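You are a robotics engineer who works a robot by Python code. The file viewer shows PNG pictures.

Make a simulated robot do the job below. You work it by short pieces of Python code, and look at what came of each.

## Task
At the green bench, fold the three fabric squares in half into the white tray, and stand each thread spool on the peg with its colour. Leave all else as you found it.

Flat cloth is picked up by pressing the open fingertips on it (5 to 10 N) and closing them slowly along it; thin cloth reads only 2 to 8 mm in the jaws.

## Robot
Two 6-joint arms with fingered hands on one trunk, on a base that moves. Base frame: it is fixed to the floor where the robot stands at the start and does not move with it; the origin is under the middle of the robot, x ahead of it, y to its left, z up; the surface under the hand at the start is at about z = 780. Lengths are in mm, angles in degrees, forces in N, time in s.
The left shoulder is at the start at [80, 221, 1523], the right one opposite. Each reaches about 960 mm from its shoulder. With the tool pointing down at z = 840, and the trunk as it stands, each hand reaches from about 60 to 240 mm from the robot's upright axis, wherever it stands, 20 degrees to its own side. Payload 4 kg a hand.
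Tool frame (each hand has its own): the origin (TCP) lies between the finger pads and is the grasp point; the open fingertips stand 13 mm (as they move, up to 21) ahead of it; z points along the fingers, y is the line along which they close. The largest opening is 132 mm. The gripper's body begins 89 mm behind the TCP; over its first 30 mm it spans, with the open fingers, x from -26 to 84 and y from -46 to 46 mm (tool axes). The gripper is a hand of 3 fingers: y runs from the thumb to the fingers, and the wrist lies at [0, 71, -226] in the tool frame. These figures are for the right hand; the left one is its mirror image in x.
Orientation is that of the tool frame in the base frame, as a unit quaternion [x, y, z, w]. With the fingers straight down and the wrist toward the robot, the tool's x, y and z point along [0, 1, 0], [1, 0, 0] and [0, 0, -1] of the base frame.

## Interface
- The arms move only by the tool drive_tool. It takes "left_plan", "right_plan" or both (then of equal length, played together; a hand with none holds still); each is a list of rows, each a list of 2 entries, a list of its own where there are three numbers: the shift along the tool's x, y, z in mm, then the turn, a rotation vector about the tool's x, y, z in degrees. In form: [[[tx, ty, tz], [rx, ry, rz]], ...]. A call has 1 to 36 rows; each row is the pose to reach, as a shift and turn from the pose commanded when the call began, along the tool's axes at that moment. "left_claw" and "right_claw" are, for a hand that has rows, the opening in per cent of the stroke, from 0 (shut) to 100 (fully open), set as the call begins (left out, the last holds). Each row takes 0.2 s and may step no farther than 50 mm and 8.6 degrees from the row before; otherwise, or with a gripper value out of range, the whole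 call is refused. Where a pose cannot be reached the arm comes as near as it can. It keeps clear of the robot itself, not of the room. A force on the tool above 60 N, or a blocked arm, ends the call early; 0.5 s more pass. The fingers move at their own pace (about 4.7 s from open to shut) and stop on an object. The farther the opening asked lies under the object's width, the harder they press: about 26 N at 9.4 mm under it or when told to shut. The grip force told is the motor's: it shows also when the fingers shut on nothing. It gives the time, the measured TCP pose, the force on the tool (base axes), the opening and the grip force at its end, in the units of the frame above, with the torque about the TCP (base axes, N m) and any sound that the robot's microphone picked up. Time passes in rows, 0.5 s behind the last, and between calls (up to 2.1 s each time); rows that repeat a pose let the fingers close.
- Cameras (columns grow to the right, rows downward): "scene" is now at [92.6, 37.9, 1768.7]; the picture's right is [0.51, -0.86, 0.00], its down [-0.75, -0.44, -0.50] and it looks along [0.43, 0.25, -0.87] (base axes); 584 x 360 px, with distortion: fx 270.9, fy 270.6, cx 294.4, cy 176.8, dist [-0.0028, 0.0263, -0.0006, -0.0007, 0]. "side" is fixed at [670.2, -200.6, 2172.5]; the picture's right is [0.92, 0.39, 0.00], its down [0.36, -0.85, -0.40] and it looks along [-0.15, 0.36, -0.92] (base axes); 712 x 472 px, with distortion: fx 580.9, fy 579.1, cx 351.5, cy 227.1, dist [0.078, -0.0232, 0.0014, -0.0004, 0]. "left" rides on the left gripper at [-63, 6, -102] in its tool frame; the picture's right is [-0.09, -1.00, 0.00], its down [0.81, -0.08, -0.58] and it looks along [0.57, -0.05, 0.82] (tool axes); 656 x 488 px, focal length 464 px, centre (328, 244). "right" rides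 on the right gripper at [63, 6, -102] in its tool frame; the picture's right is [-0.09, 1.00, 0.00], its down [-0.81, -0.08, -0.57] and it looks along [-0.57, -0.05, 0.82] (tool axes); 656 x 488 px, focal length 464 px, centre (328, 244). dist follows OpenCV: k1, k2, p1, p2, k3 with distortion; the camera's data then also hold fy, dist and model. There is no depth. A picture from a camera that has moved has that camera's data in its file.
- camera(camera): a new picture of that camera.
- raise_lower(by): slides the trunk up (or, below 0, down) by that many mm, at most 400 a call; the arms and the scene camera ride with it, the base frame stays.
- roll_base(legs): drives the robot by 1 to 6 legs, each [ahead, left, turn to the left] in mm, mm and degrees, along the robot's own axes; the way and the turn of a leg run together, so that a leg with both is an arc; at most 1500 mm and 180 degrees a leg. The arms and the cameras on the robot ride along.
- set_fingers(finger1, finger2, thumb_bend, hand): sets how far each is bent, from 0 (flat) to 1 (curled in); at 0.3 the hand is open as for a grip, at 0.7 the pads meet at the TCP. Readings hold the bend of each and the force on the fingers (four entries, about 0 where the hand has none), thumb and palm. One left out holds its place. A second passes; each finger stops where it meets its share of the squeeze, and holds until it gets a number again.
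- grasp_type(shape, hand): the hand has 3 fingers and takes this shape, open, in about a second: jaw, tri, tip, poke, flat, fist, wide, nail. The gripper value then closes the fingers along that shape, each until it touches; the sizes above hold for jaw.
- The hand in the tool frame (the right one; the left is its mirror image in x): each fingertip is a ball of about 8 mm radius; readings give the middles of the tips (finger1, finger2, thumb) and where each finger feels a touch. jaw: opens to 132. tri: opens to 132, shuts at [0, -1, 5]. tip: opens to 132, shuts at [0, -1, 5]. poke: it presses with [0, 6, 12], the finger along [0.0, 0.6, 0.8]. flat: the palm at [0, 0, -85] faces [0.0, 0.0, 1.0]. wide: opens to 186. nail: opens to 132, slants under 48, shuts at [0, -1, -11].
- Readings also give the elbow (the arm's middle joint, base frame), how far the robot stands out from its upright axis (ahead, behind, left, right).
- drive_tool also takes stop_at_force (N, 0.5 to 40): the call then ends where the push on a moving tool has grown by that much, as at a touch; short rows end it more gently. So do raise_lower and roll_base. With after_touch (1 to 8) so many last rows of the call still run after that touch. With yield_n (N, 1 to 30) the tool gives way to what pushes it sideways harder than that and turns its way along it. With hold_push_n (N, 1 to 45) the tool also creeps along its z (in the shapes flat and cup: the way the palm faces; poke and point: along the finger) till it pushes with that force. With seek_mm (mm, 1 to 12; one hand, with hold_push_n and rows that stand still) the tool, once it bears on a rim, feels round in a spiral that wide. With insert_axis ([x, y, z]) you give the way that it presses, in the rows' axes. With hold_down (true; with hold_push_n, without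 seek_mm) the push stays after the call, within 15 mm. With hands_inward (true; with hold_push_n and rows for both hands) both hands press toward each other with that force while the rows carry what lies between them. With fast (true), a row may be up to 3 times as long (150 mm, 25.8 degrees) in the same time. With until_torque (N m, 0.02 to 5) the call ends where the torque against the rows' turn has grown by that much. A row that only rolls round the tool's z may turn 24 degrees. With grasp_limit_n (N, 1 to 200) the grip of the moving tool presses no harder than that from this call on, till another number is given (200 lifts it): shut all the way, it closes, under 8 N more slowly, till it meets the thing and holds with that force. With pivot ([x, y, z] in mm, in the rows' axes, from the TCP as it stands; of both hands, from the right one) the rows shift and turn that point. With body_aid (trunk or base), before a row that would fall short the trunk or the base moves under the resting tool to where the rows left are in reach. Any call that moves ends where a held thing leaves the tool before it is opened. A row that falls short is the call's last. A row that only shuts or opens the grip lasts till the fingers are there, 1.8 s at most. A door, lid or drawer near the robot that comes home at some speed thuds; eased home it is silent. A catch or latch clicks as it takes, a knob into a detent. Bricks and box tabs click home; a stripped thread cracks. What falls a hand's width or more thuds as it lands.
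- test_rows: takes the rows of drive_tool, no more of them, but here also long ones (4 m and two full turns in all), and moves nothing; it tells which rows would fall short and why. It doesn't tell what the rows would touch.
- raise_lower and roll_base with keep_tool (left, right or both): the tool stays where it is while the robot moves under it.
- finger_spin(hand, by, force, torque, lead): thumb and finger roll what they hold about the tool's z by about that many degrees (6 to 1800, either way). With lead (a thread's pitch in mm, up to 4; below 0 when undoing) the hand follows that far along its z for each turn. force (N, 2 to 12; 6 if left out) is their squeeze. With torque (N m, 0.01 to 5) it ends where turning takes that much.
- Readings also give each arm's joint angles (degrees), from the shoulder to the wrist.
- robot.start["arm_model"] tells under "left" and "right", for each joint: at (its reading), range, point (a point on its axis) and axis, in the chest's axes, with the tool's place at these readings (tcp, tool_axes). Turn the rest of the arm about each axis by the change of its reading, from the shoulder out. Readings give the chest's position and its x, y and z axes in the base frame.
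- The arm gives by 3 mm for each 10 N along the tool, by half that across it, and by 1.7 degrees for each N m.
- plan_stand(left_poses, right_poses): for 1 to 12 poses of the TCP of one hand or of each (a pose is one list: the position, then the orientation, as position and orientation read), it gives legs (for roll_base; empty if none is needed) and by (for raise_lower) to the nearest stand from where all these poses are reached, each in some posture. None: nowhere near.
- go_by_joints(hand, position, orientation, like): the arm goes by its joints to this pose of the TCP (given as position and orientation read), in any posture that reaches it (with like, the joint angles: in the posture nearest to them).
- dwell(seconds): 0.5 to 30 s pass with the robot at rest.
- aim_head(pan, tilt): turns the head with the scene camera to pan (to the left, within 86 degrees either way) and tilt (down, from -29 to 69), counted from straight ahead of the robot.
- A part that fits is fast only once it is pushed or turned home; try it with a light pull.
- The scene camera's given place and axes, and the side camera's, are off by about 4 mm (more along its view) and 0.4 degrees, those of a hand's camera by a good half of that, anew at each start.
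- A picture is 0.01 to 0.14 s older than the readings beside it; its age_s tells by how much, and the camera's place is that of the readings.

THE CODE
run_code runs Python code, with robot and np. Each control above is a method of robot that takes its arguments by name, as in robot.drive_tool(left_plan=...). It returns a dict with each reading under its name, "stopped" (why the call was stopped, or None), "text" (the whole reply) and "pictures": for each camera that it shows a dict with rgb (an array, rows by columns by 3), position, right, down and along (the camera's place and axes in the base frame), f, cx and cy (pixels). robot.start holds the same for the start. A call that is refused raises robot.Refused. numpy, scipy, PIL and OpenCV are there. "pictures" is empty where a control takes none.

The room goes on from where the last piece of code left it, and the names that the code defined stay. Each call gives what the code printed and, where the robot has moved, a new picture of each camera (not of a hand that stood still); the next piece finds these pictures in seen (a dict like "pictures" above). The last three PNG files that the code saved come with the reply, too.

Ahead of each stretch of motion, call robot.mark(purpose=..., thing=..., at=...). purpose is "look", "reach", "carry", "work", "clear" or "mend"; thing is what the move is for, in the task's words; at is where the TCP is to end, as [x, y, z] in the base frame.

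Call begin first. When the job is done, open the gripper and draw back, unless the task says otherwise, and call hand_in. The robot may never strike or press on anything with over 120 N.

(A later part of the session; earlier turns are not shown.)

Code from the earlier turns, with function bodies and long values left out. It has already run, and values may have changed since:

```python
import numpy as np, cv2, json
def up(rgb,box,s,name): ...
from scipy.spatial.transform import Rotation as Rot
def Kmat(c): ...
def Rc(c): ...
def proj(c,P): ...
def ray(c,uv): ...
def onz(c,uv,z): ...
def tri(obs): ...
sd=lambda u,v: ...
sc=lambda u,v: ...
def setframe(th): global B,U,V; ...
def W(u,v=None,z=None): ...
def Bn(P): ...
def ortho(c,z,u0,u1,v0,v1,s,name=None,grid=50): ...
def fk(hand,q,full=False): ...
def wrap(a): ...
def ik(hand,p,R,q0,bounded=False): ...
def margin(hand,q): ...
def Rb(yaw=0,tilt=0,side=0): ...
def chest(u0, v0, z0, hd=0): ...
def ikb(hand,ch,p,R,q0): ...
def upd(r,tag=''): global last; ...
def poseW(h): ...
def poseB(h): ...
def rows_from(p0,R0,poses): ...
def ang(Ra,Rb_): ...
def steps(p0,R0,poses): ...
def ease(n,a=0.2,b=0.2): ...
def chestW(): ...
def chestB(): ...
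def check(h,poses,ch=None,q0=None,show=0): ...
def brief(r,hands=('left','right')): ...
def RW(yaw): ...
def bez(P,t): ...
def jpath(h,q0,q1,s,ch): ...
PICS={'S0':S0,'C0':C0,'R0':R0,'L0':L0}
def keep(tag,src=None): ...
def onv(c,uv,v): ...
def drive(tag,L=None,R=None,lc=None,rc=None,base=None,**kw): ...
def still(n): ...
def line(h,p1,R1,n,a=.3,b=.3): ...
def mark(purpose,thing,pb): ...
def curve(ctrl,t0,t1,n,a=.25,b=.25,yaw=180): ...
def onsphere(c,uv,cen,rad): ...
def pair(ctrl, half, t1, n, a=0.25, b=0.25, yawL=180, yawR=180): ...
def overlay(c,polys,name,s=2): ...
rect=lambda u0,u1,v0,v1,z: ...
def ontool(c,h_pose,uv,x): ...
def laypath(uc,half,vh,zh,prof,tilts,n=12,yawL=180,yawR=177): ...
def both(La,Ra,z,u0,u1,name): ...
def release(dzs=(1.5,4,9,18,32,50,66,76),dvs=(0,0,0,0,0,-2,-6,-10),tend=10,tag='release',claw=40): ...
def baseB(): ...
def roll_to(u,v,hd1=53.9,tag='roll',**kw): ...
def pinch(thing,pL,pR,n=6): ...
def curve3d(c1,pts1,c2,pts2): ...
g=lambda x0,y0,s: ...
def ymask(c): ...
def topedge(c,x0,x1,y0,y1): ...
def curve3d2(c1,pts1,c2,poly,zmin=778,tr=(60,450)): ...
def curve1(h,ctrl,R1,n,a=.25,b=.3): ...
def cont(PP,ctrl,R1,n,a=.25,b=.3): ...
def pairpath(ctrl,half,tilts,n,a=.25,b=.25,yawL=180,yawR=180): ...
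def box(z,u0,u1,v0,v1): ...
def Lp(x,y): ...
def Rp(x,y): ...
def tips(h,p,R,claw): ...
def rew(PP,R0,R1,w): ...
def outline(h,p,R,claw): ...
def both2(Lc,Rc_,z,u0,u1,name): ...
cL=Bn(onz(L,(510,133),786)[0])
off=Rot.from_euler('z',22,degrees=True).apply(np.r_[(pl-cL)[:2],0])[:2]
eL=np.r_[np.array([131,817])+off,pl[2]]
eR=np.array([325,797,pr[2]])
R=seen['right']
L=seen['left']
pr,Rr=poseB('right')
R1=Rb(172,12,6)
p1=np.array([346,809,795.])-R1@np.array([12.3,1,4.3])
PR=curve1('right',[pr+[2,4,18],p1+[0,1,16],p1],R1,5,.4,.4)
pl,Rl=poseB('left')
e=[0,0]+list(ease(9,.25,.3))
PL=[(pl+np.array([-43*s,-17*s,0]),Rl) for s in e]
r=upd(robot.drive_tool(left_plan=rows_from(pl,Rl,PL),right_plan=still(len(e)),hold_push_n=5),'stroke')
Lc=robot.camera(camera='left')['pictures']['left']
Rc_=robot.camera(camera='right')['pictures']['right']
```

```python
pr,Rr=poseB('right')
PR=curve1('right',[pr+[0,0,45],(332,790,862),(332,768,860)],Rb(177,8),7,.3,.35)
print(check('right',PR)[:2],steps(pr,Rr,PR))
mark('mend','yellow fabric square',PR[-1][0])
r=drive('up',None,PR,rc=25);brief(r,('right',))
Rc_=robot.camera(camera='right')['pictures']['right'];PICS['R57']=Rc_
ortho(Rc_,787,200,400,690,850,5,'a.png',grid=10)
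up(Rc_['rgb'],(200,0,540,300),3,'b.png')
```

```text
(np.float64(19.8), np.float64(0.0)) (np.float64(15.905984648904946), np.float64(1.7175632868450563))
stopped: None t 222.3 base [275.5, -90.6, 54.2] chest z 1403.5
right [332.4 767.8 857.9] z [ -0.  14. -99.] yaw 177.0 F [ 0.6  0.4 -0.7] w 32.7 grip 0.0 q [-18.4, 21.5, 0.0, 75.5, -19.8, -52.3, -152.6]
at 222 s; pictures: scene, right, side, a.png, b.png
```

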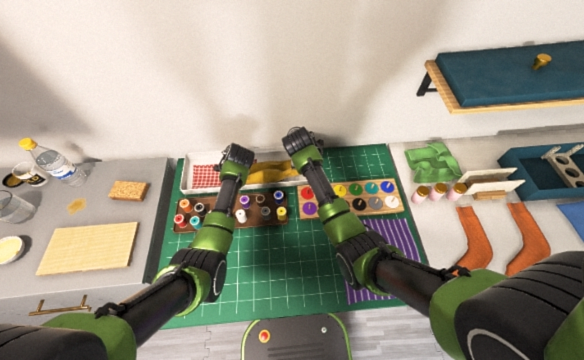

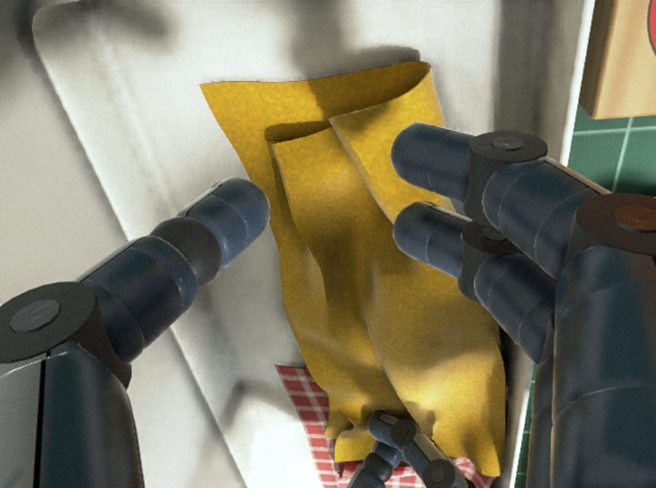

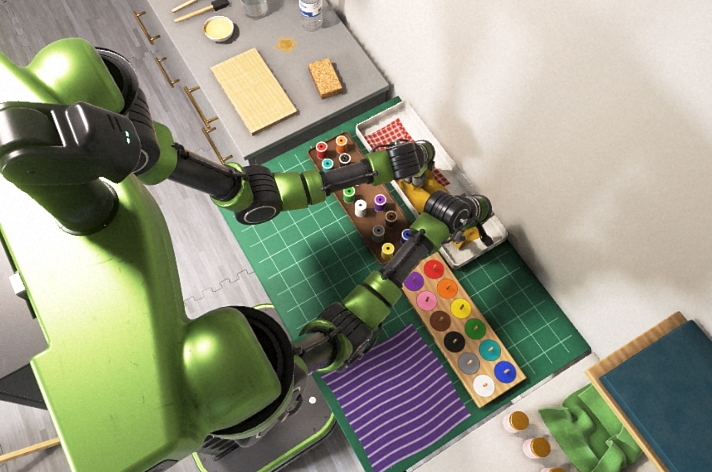

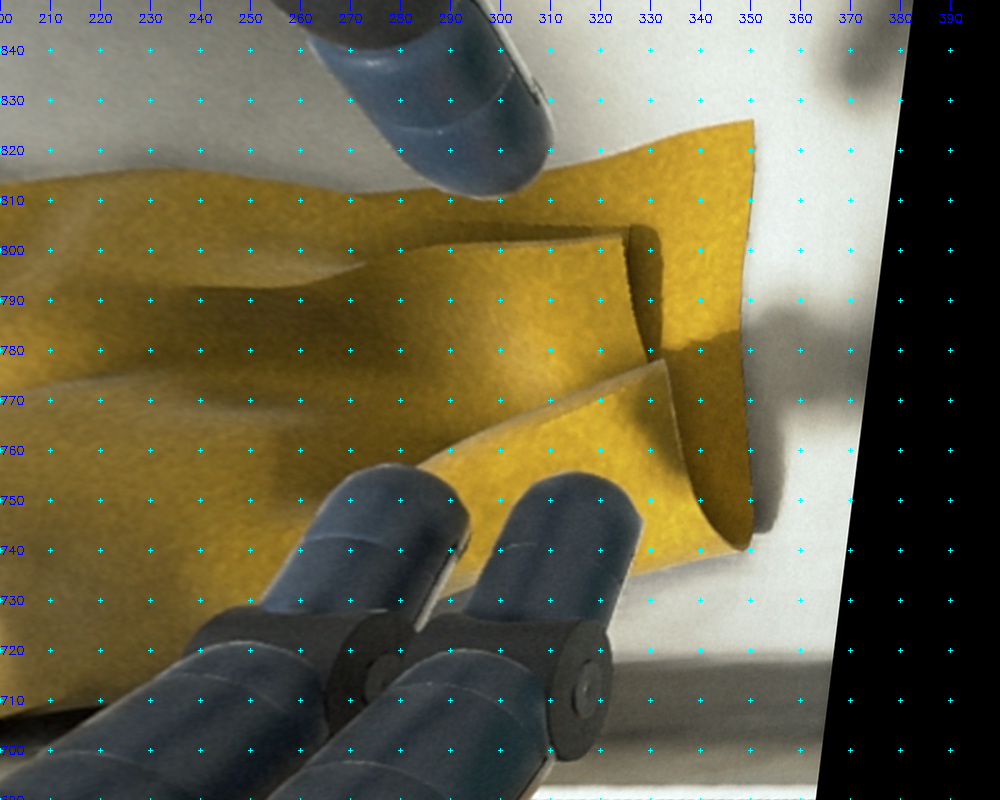

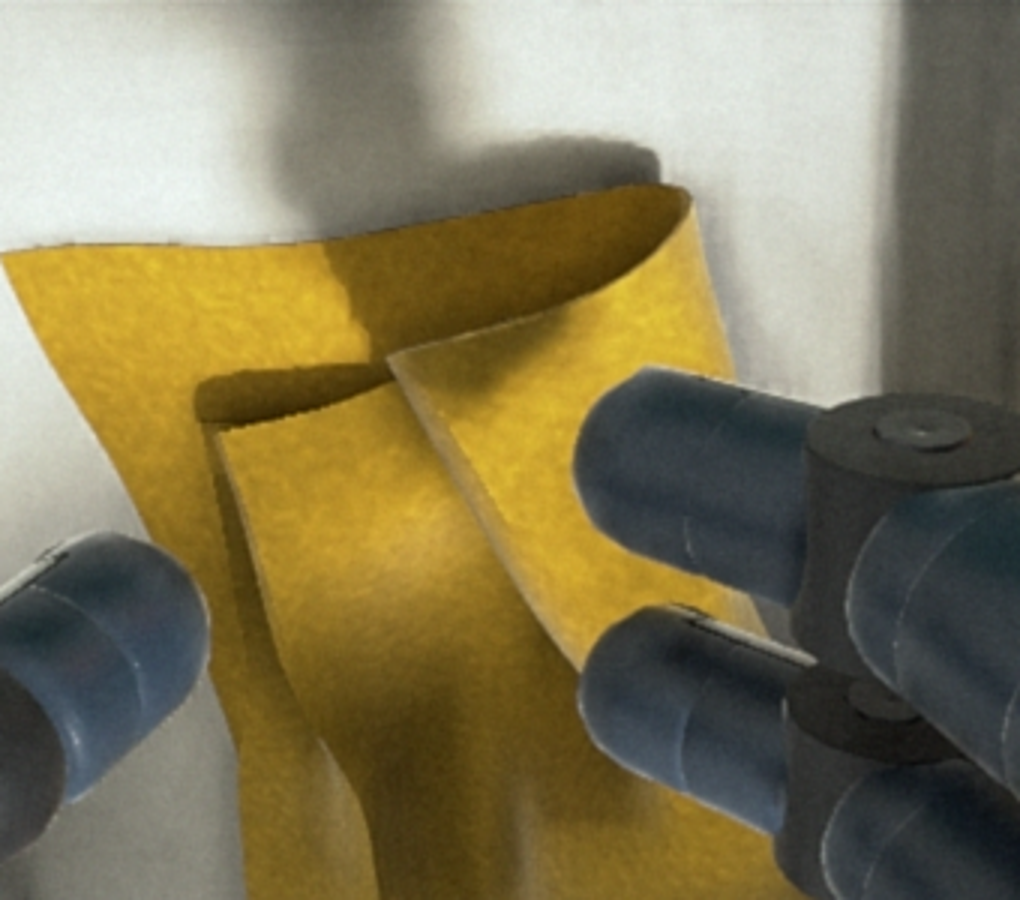

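```python
pr,Rr=poseB('right')
R1=Rb(184,0.5)
PR=curve1('right',[(320,769,850),(317,769.5,835),(317,769.5,802)],R1,7,.3,.4)
print(check('right',PR)[:2],steps(pr,Rr,PR))
mark('mend','yellow fabric square',PR[-1][0])
r=drive('down',None,PR,rc=15);brief(r,('right',))
if not r['stopped']:
    r=upd(robot.drive_tool(right_plan=still(4),hold_push_n=7),'press');brief(r,('right',));print(r['right_fingertips'])
    Rc_=robot.camera(camera='right')['pictures']['right'];PICS['R58']=Rc_
    ortho(Rc_,788,240,400,690,850,6,'a.png',grid=10)
```

```text
(np.float64(12.2), np.float64(0.0)) (np.float64(11.562297495824962), np.float64(1.9795655736928293))
stopped: None t 224.7 base [275.5, -90.6, 54.2] chest z 1403.5
right [317.1 769.7 801.8] z [   0.    1. -100.] yaw -175.8 F [-0.2 -0.1  0.1] w 20.1 grip 0.1 q [-18.1, 28.3, 0.0, 57.5, -12.9, -46.9, -160.4]
stopped: None t 225.7 base [275.5, -90.6, 54.2] chest z 1403.6
right [316.2 770.1 799.6] z [   1.    1. -100.] yaw -175.8 F [ 1.2 -2.7  8.3] w 20.7 grip 0.0 q [-18.2, 28.7, 0.0, 56.3, -13.1, -46.2, -160.1]
[[12.2, 18.0, 4.6], [-11.7, 18.3, 5.1], [-0.1, -17.4, 4.0]]
at 226 s; pictures: scene, right, side, a.png
```

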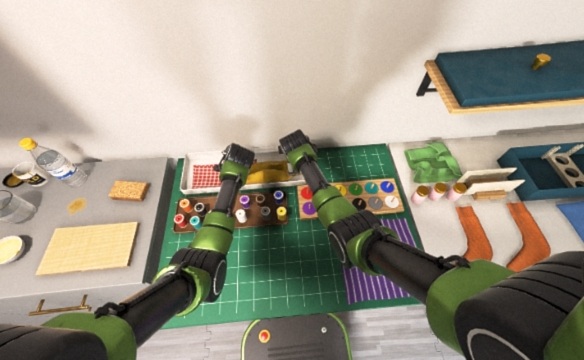

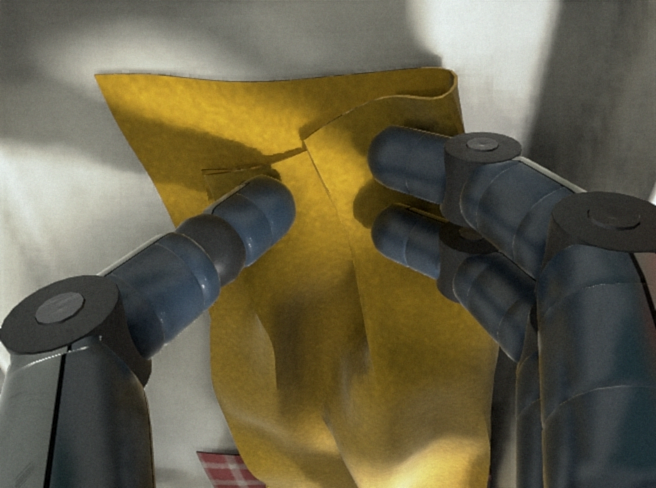

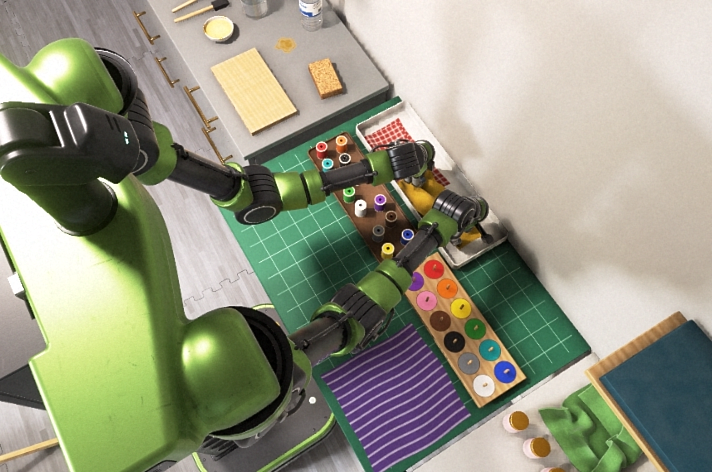

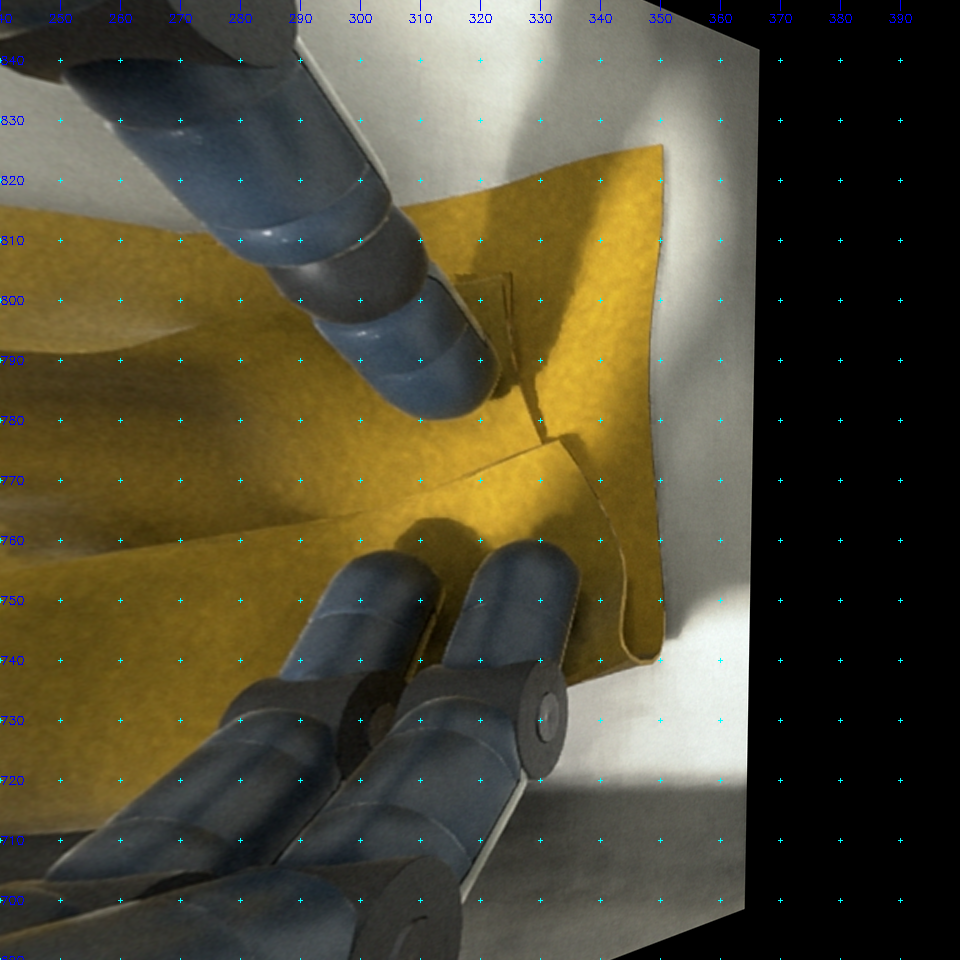

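```python
pr,Rr=poseB('right')
PR=line('right',pr+[14,4,0],Rb(173,.8),7,.15,.15)
r=drive('spread',None,PR,rc=42,hold_push_n=7);brief(r,('right',));print(r['right_fingertips'])
Rc_=robot.camera(camera='right')['pictures']['right'];PICS['R59']=Rc_
ortho(Rc_,788,240,400,690,850,6,'a.png',grid=10)
```

```text
stopped: None t 227.9 base [275.5, -90.6, 54.2] chest z 1403.6
right [328.1 774.8 797.8] z [  -1.    1. -100.] yaw 173.1 F [-2.5 -2.5 10.1] w 23.4 grip 1.2 q [-17.9, 29.5, 0.0, 54.6, -21.2, -48.0, -145.6]
[[12.3, 15.0, 3.2], [-12.3, 16.1, 4.2], [0.0, -17.4, 1.9]]
at 228 s; pictures: scene, right, side, a.png
```

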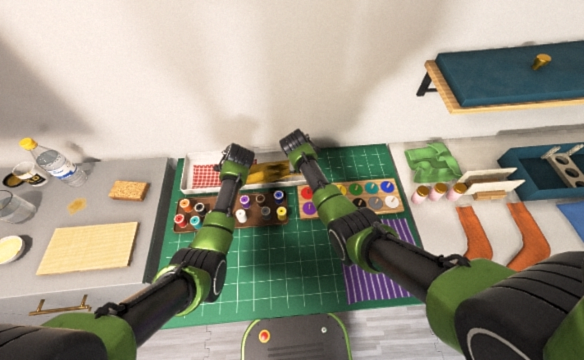

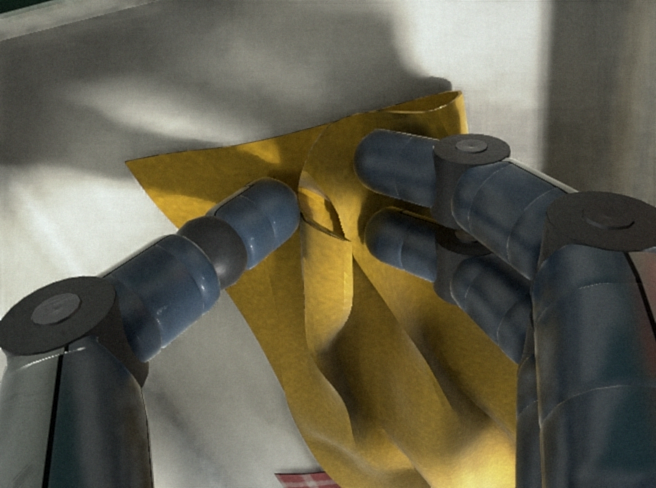

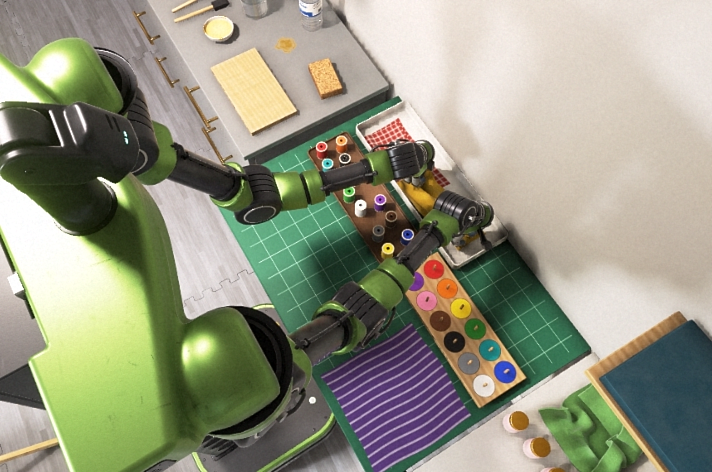

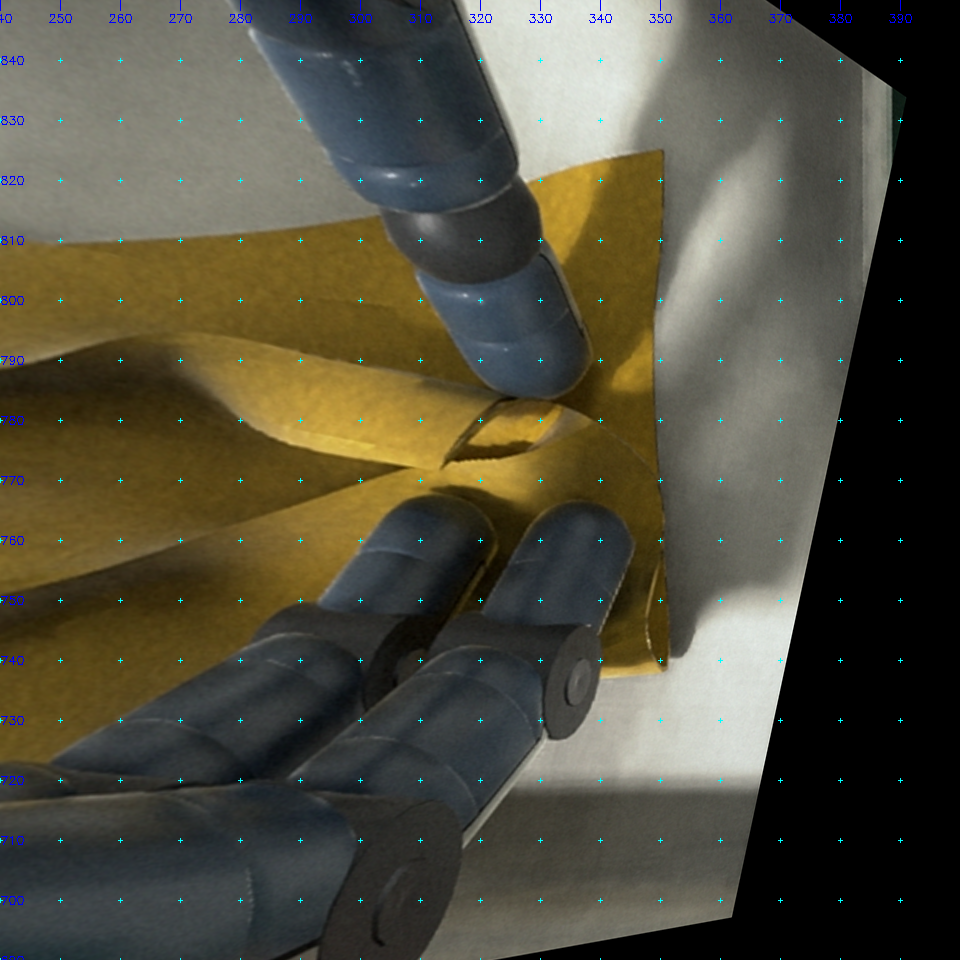

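```python
pr,Rr=poseB('right')
PR=curve1('right',[pr+[0,0,30],(316,778,838)],Rb(174,3),5,.4,.4)
mark('mend','yellow fabric square',PR[-1][0])
r=drive('up',None,PR,rc=24);brief(r,('right',))
Rc_=robot.camera(camera='right')['pictures']['right'];PICS['R60']=Rc_
ortho(Rc_,788,220,380,690,850,6,'a.png',grid=10)
up(Rc_['rgb'],(180,20,520,340),3,'b.png')
```

```text
stopped: None t 229.3 base [275.6, -90.6, 54.2] chest z 1403.5
right [318.4 777.1 832.3] z [   0.    5. -100.] yaw 173.6 F [ 0.2  0.  -0.3] w 32.4 grip 0.1 q [-19.2, 28.0, 0.0, 62.6, -21.7, -52.7, -146.8]
at 229 s; pictures: scene, right, side, a.png, b.png
```

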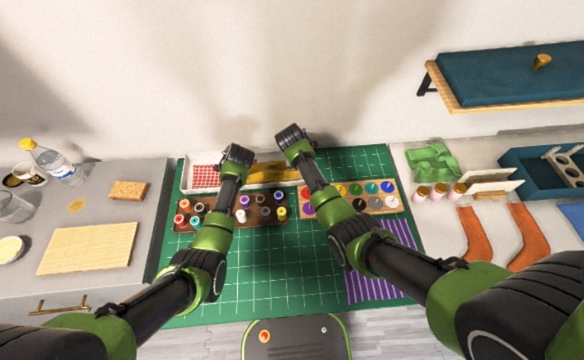

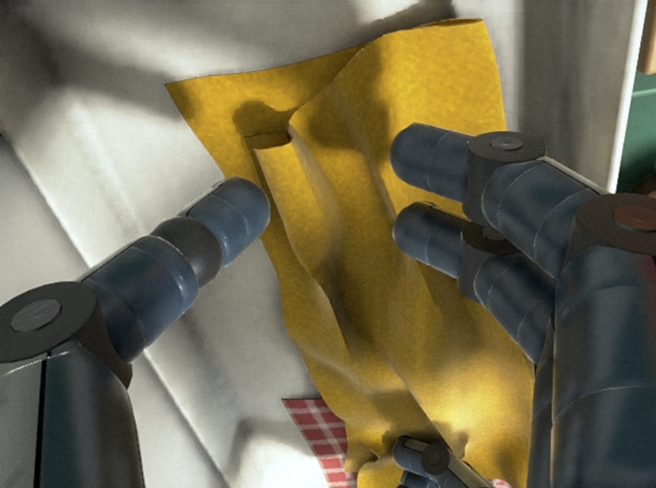

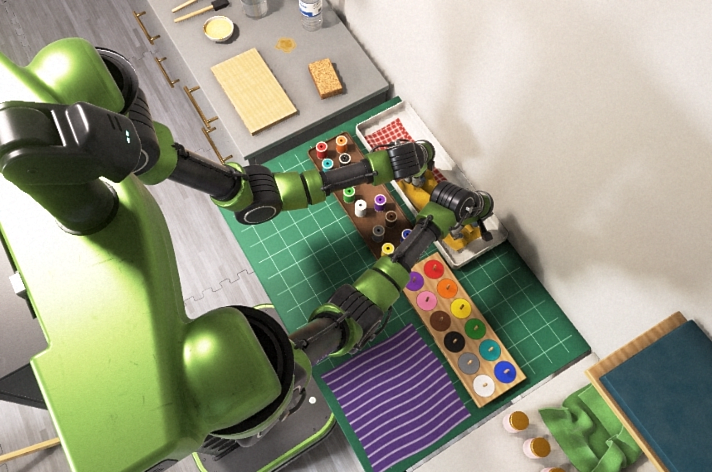

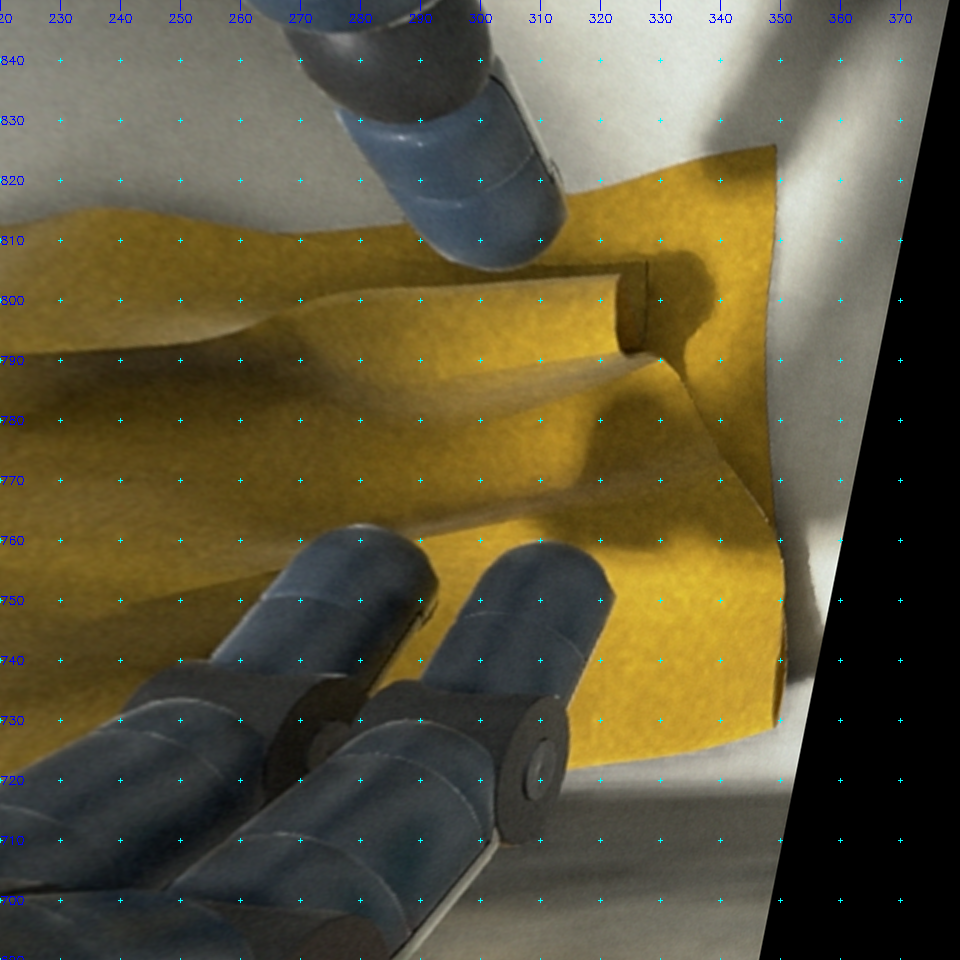

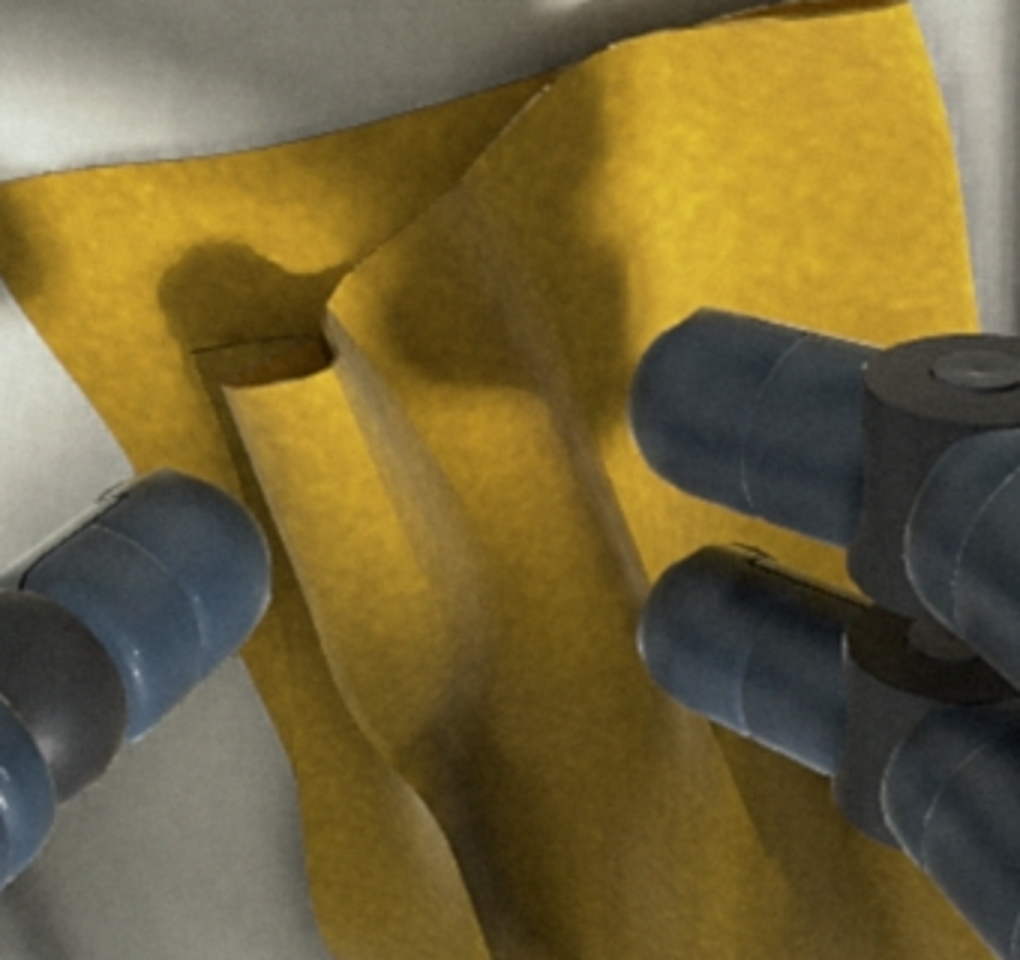

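```python
pr,Rr=poseB('right')
R1=Rb(180,3)
PR=curve1('right',[(312,794,832),(311,795,822),(311,795,802)],R1,6,.35,.4)
print(check('right',PR)[:2],steps(pr,Rr,PR),outline('right',PR[-1][0],R1,24)[:,1].max()+10)
mark('mend','yellow fabric square',PR[-1][0])
r=drive('down',None,PR);brief(r,('right',))
if not r['stopped']:
    r=upd(robot.drive_tool(right_plan=still(2),right_claw=0),'pinch');brief(r,('right',));print(r['right_fingertips'])
    PR=curve1('right',[(313,790,822),(331,792,823)],Rb(180,14),6,.35,.4)
    r=drive('pull',None,PR);brief(r,('right',));print(r['right_fingertips'])
    Rc_=robot.camera(camera='right')['pictures']['right'];PICS['R61']=Rc_
    ortho(Rc_,788,220,380,690,850,6,'a.png',grid=10)
```

```text
(np.float64(20.9), np.float64(0.0)) (np.float64(9.60302136226324), np.float64(1.4531239258361883)) 854.9303515519852
stopped: None t 231.1 base [275.5, -90.6, 54.2] chest z 1403.5
right [310.2 795.  802. ] z [   0.    6. -100.] yaw -179.7 F [ 0.3 -0.4  0.4] w 32.4 grip 0.0 q [-18.8, 32.2, 0.0, 50.3, -19.4, -42.4, -151.7]
stopped: None t 233.5 base [275.5, -90.6, 54.2] chest z 1403.5
right [309.7 794.9 803.7] z [   0.    6. -100.] yaw -179.8 F [-0.3 -1.2  2.5] w 0.0 grip 25.5 q [-18.8, 32.3, 0.0, 50.5, -19.3, -42.7, -151.8]
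[[11.9, 5.6, 5.2], [-12.1, 3.7, 5.5], [0.3, -6.4, 5.1]]
stopped: None t 235.3 base [275.5, -90.6, 54.2] chest z 1403.5
right [328.9 791.  821.4] z [ -0.  24. -97.] yaw -180.0 F [-7.2 -1.2 -1.5] w 0.0 grip 26.0 q [-18.1, 22.3, 0.0, 66.3, -23.9, -38.4, -149.6]
[[11.3, 5.4, 4.3], [-12.1, 3.7, 5.5], [-0.6, -4.9, 3.8]]
at 235 s; pictures: scene, right, side, a.png
```

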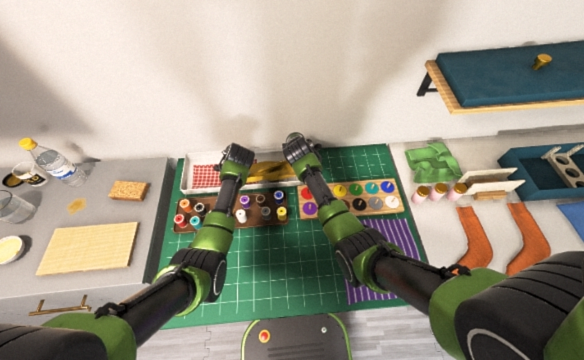

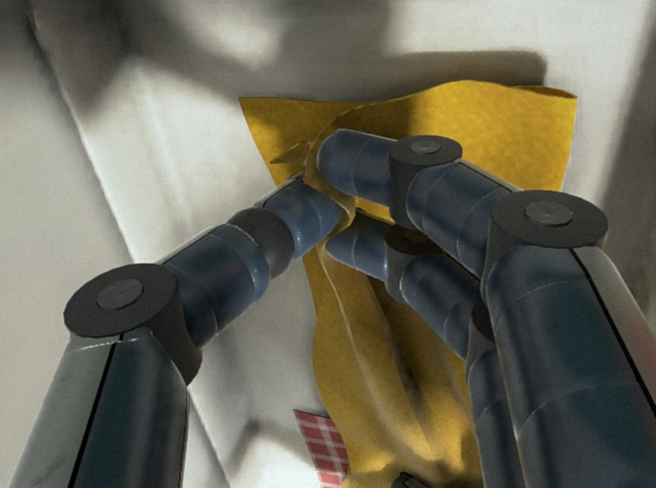

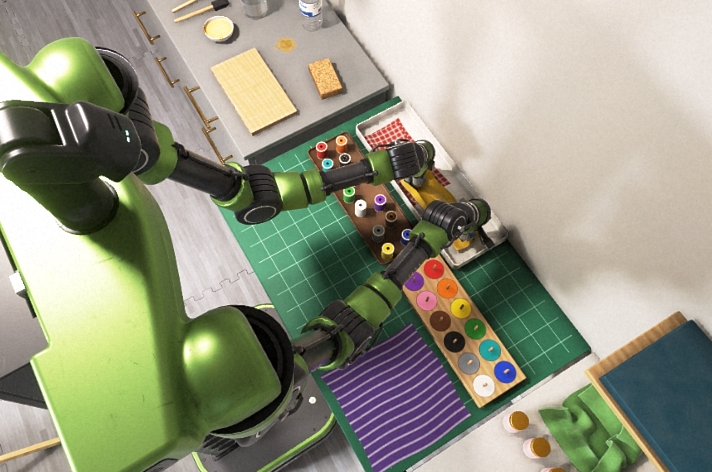

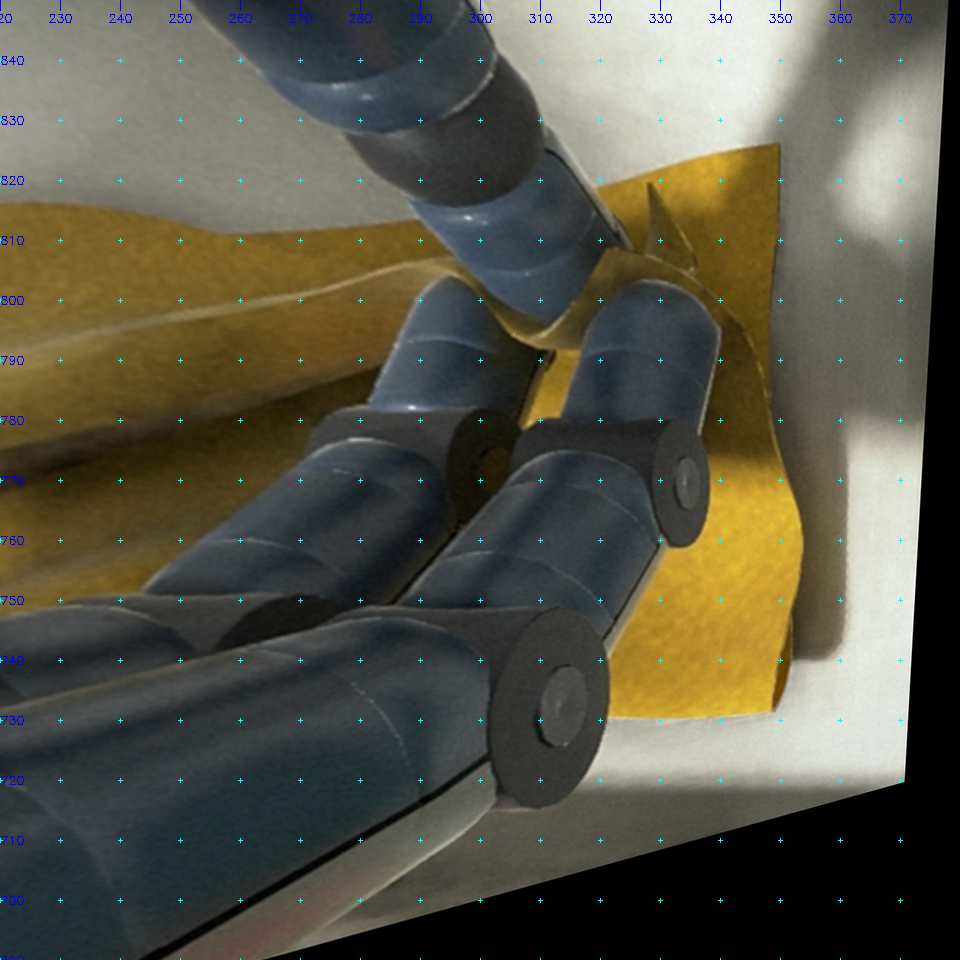

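```python
pl,Rl=poseB('left');pr,Rr=poseB('right')
n=11
PL=curve1('left',[pl+[1,0,55],(140,755,890),(160,735,905)],Rb(184,10),n,.1,.3)
PL=rew(PL,Rl,Rb(184,10),[0,0,.05,.18,.33,.48,.63,.77,.89,.97,1])
PR=[(pr+d,Rr) for d in([-1,0,0],[-2,0,0],[-2,0,0],[-2,0,1],[-2,0,6])]
PR=cont(PR,[pr+[-2,-2,50],(335,765,890),(340,740,900)],Rb(177,10),6,.2,.3)
print(check('left',PL)[:2],check('right',PR)[:2],steps(pl,Rl,PL),steps(pr,Rr,PR))
mark('clear','yellow fabric square',PR[-1][0])
r=drive('release',PL,PR,40,40);brief(r)
Lc=robot.camera(camera='left')['pictures']['left'];Rc_=robot.camera(camera='right')['pictures']['right']
both2(Lc,Rc_,788,50,400,'b.png')
```

```text
(np.float64(11.9), np.float64(0.0)) (np.float64(17.3), np.float64(0.0)) (np.float64(12.944238848683739), np.float64(2.9149974074416862)) (np.float64(19.442872541542137), np.float64(1.0161094346147332))
stopped: None t 239.0 base [275.5, -90.6, 54.2] chest z 1403.5
left [159.  733.4 901.8] z [ -0.  17. -99.] yaw -175.8 F [-0.1 -0.1 -0.3] w 52.2 grip 0.0 q [-14.2, 14.0, 0.0, 93.2, -15.5, -59.6, -159.8]
right [341.8 741.7 900.6] z [  0.  18. -98.] yaw 177.0 F [-0.  -0.1 -0.6] w 53.4 grip 0.1 q [-18.7, 16.5, 0.0, 89.4, -19.4, -59.0, -155.1]
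at 239 s; pictures: scene, right, left, side, b.png
```

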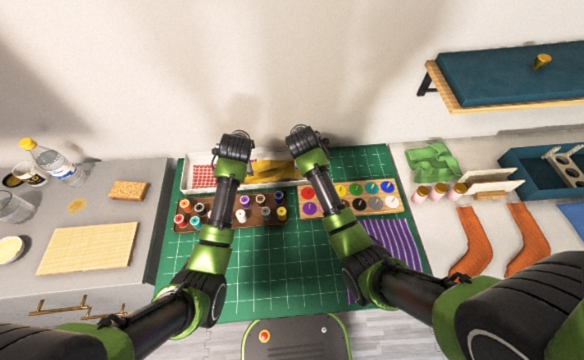

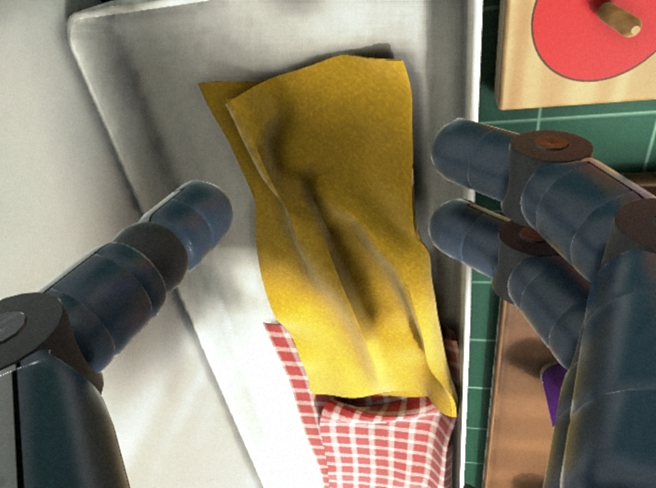

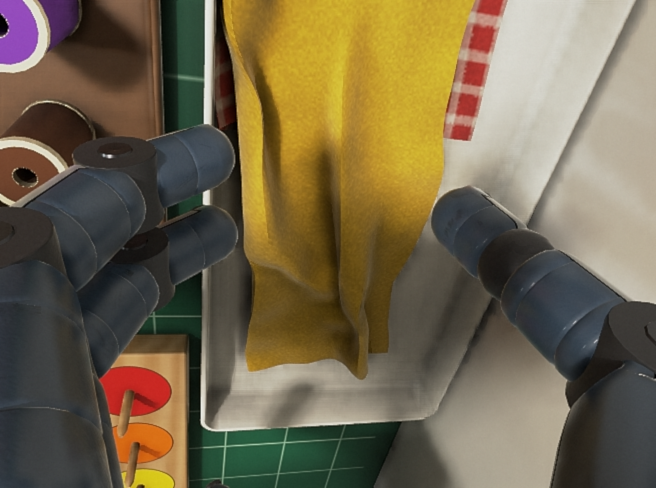

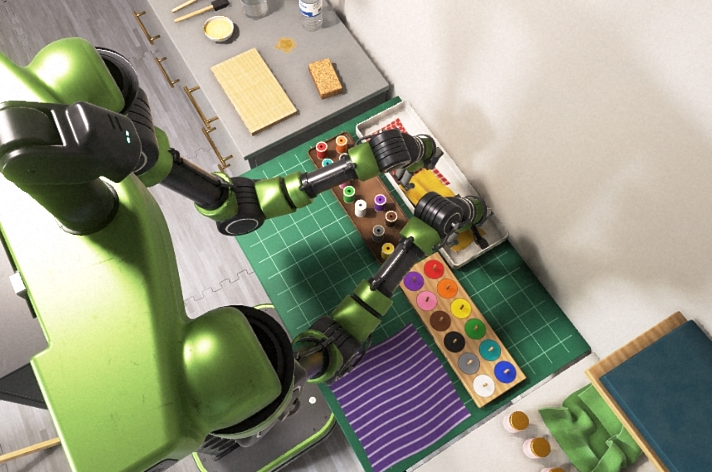

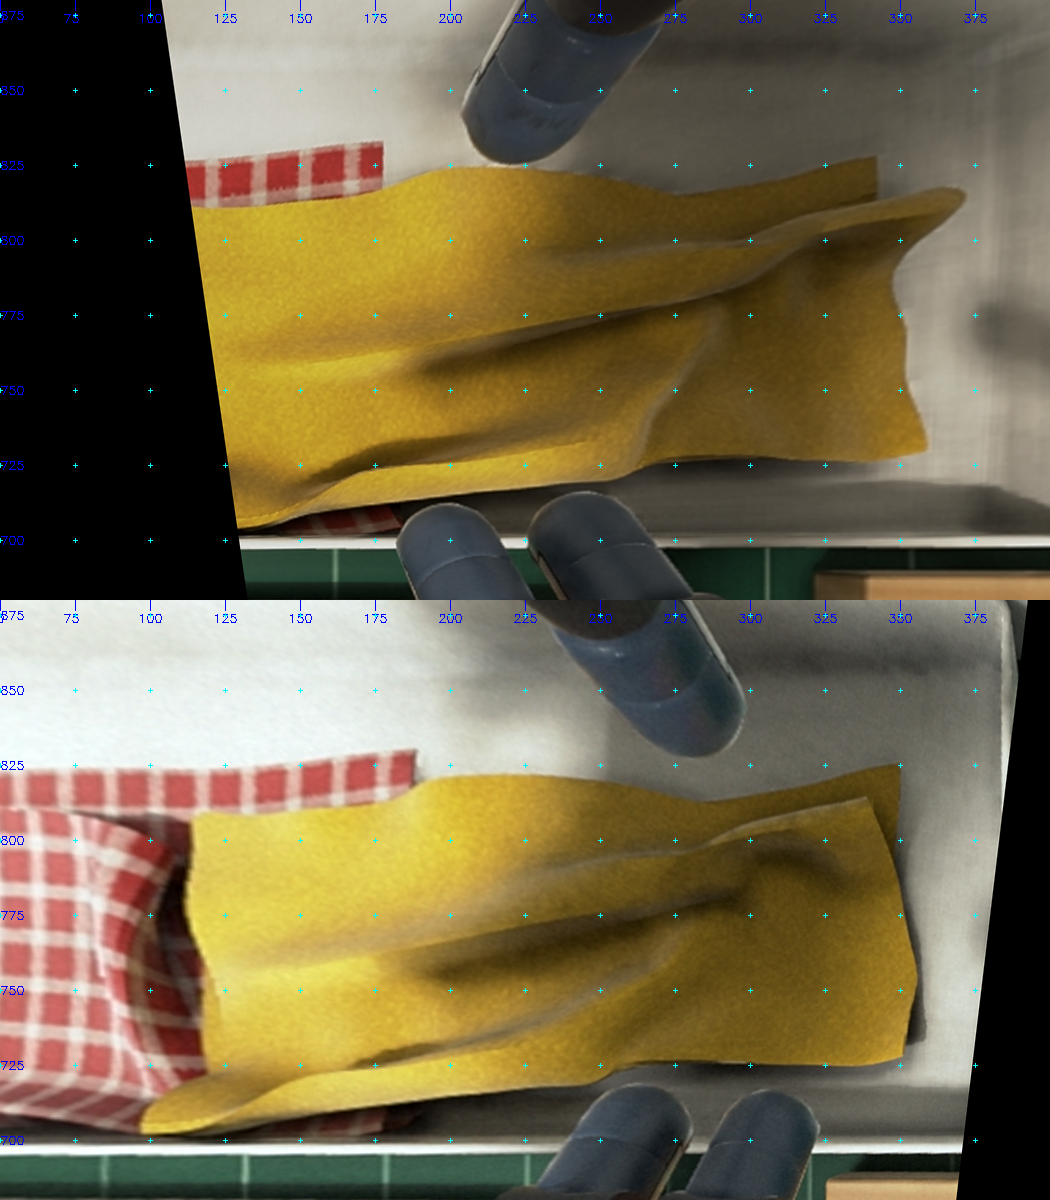

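```python
keep('62');R=seen['right'];L=seen['left'];S=seen['side'];C=seen['scene']
ortho(R,786,-80,220,690,860,4,'a.png',grid=25)
up(R['rgb'],(250,300,480,488),5,'b.png')
ortho(C,786,-100,220,690,860,4,'c.png',grid=25)
```

```text
at 239 s; pictures: a.png, b.png, c.png
```

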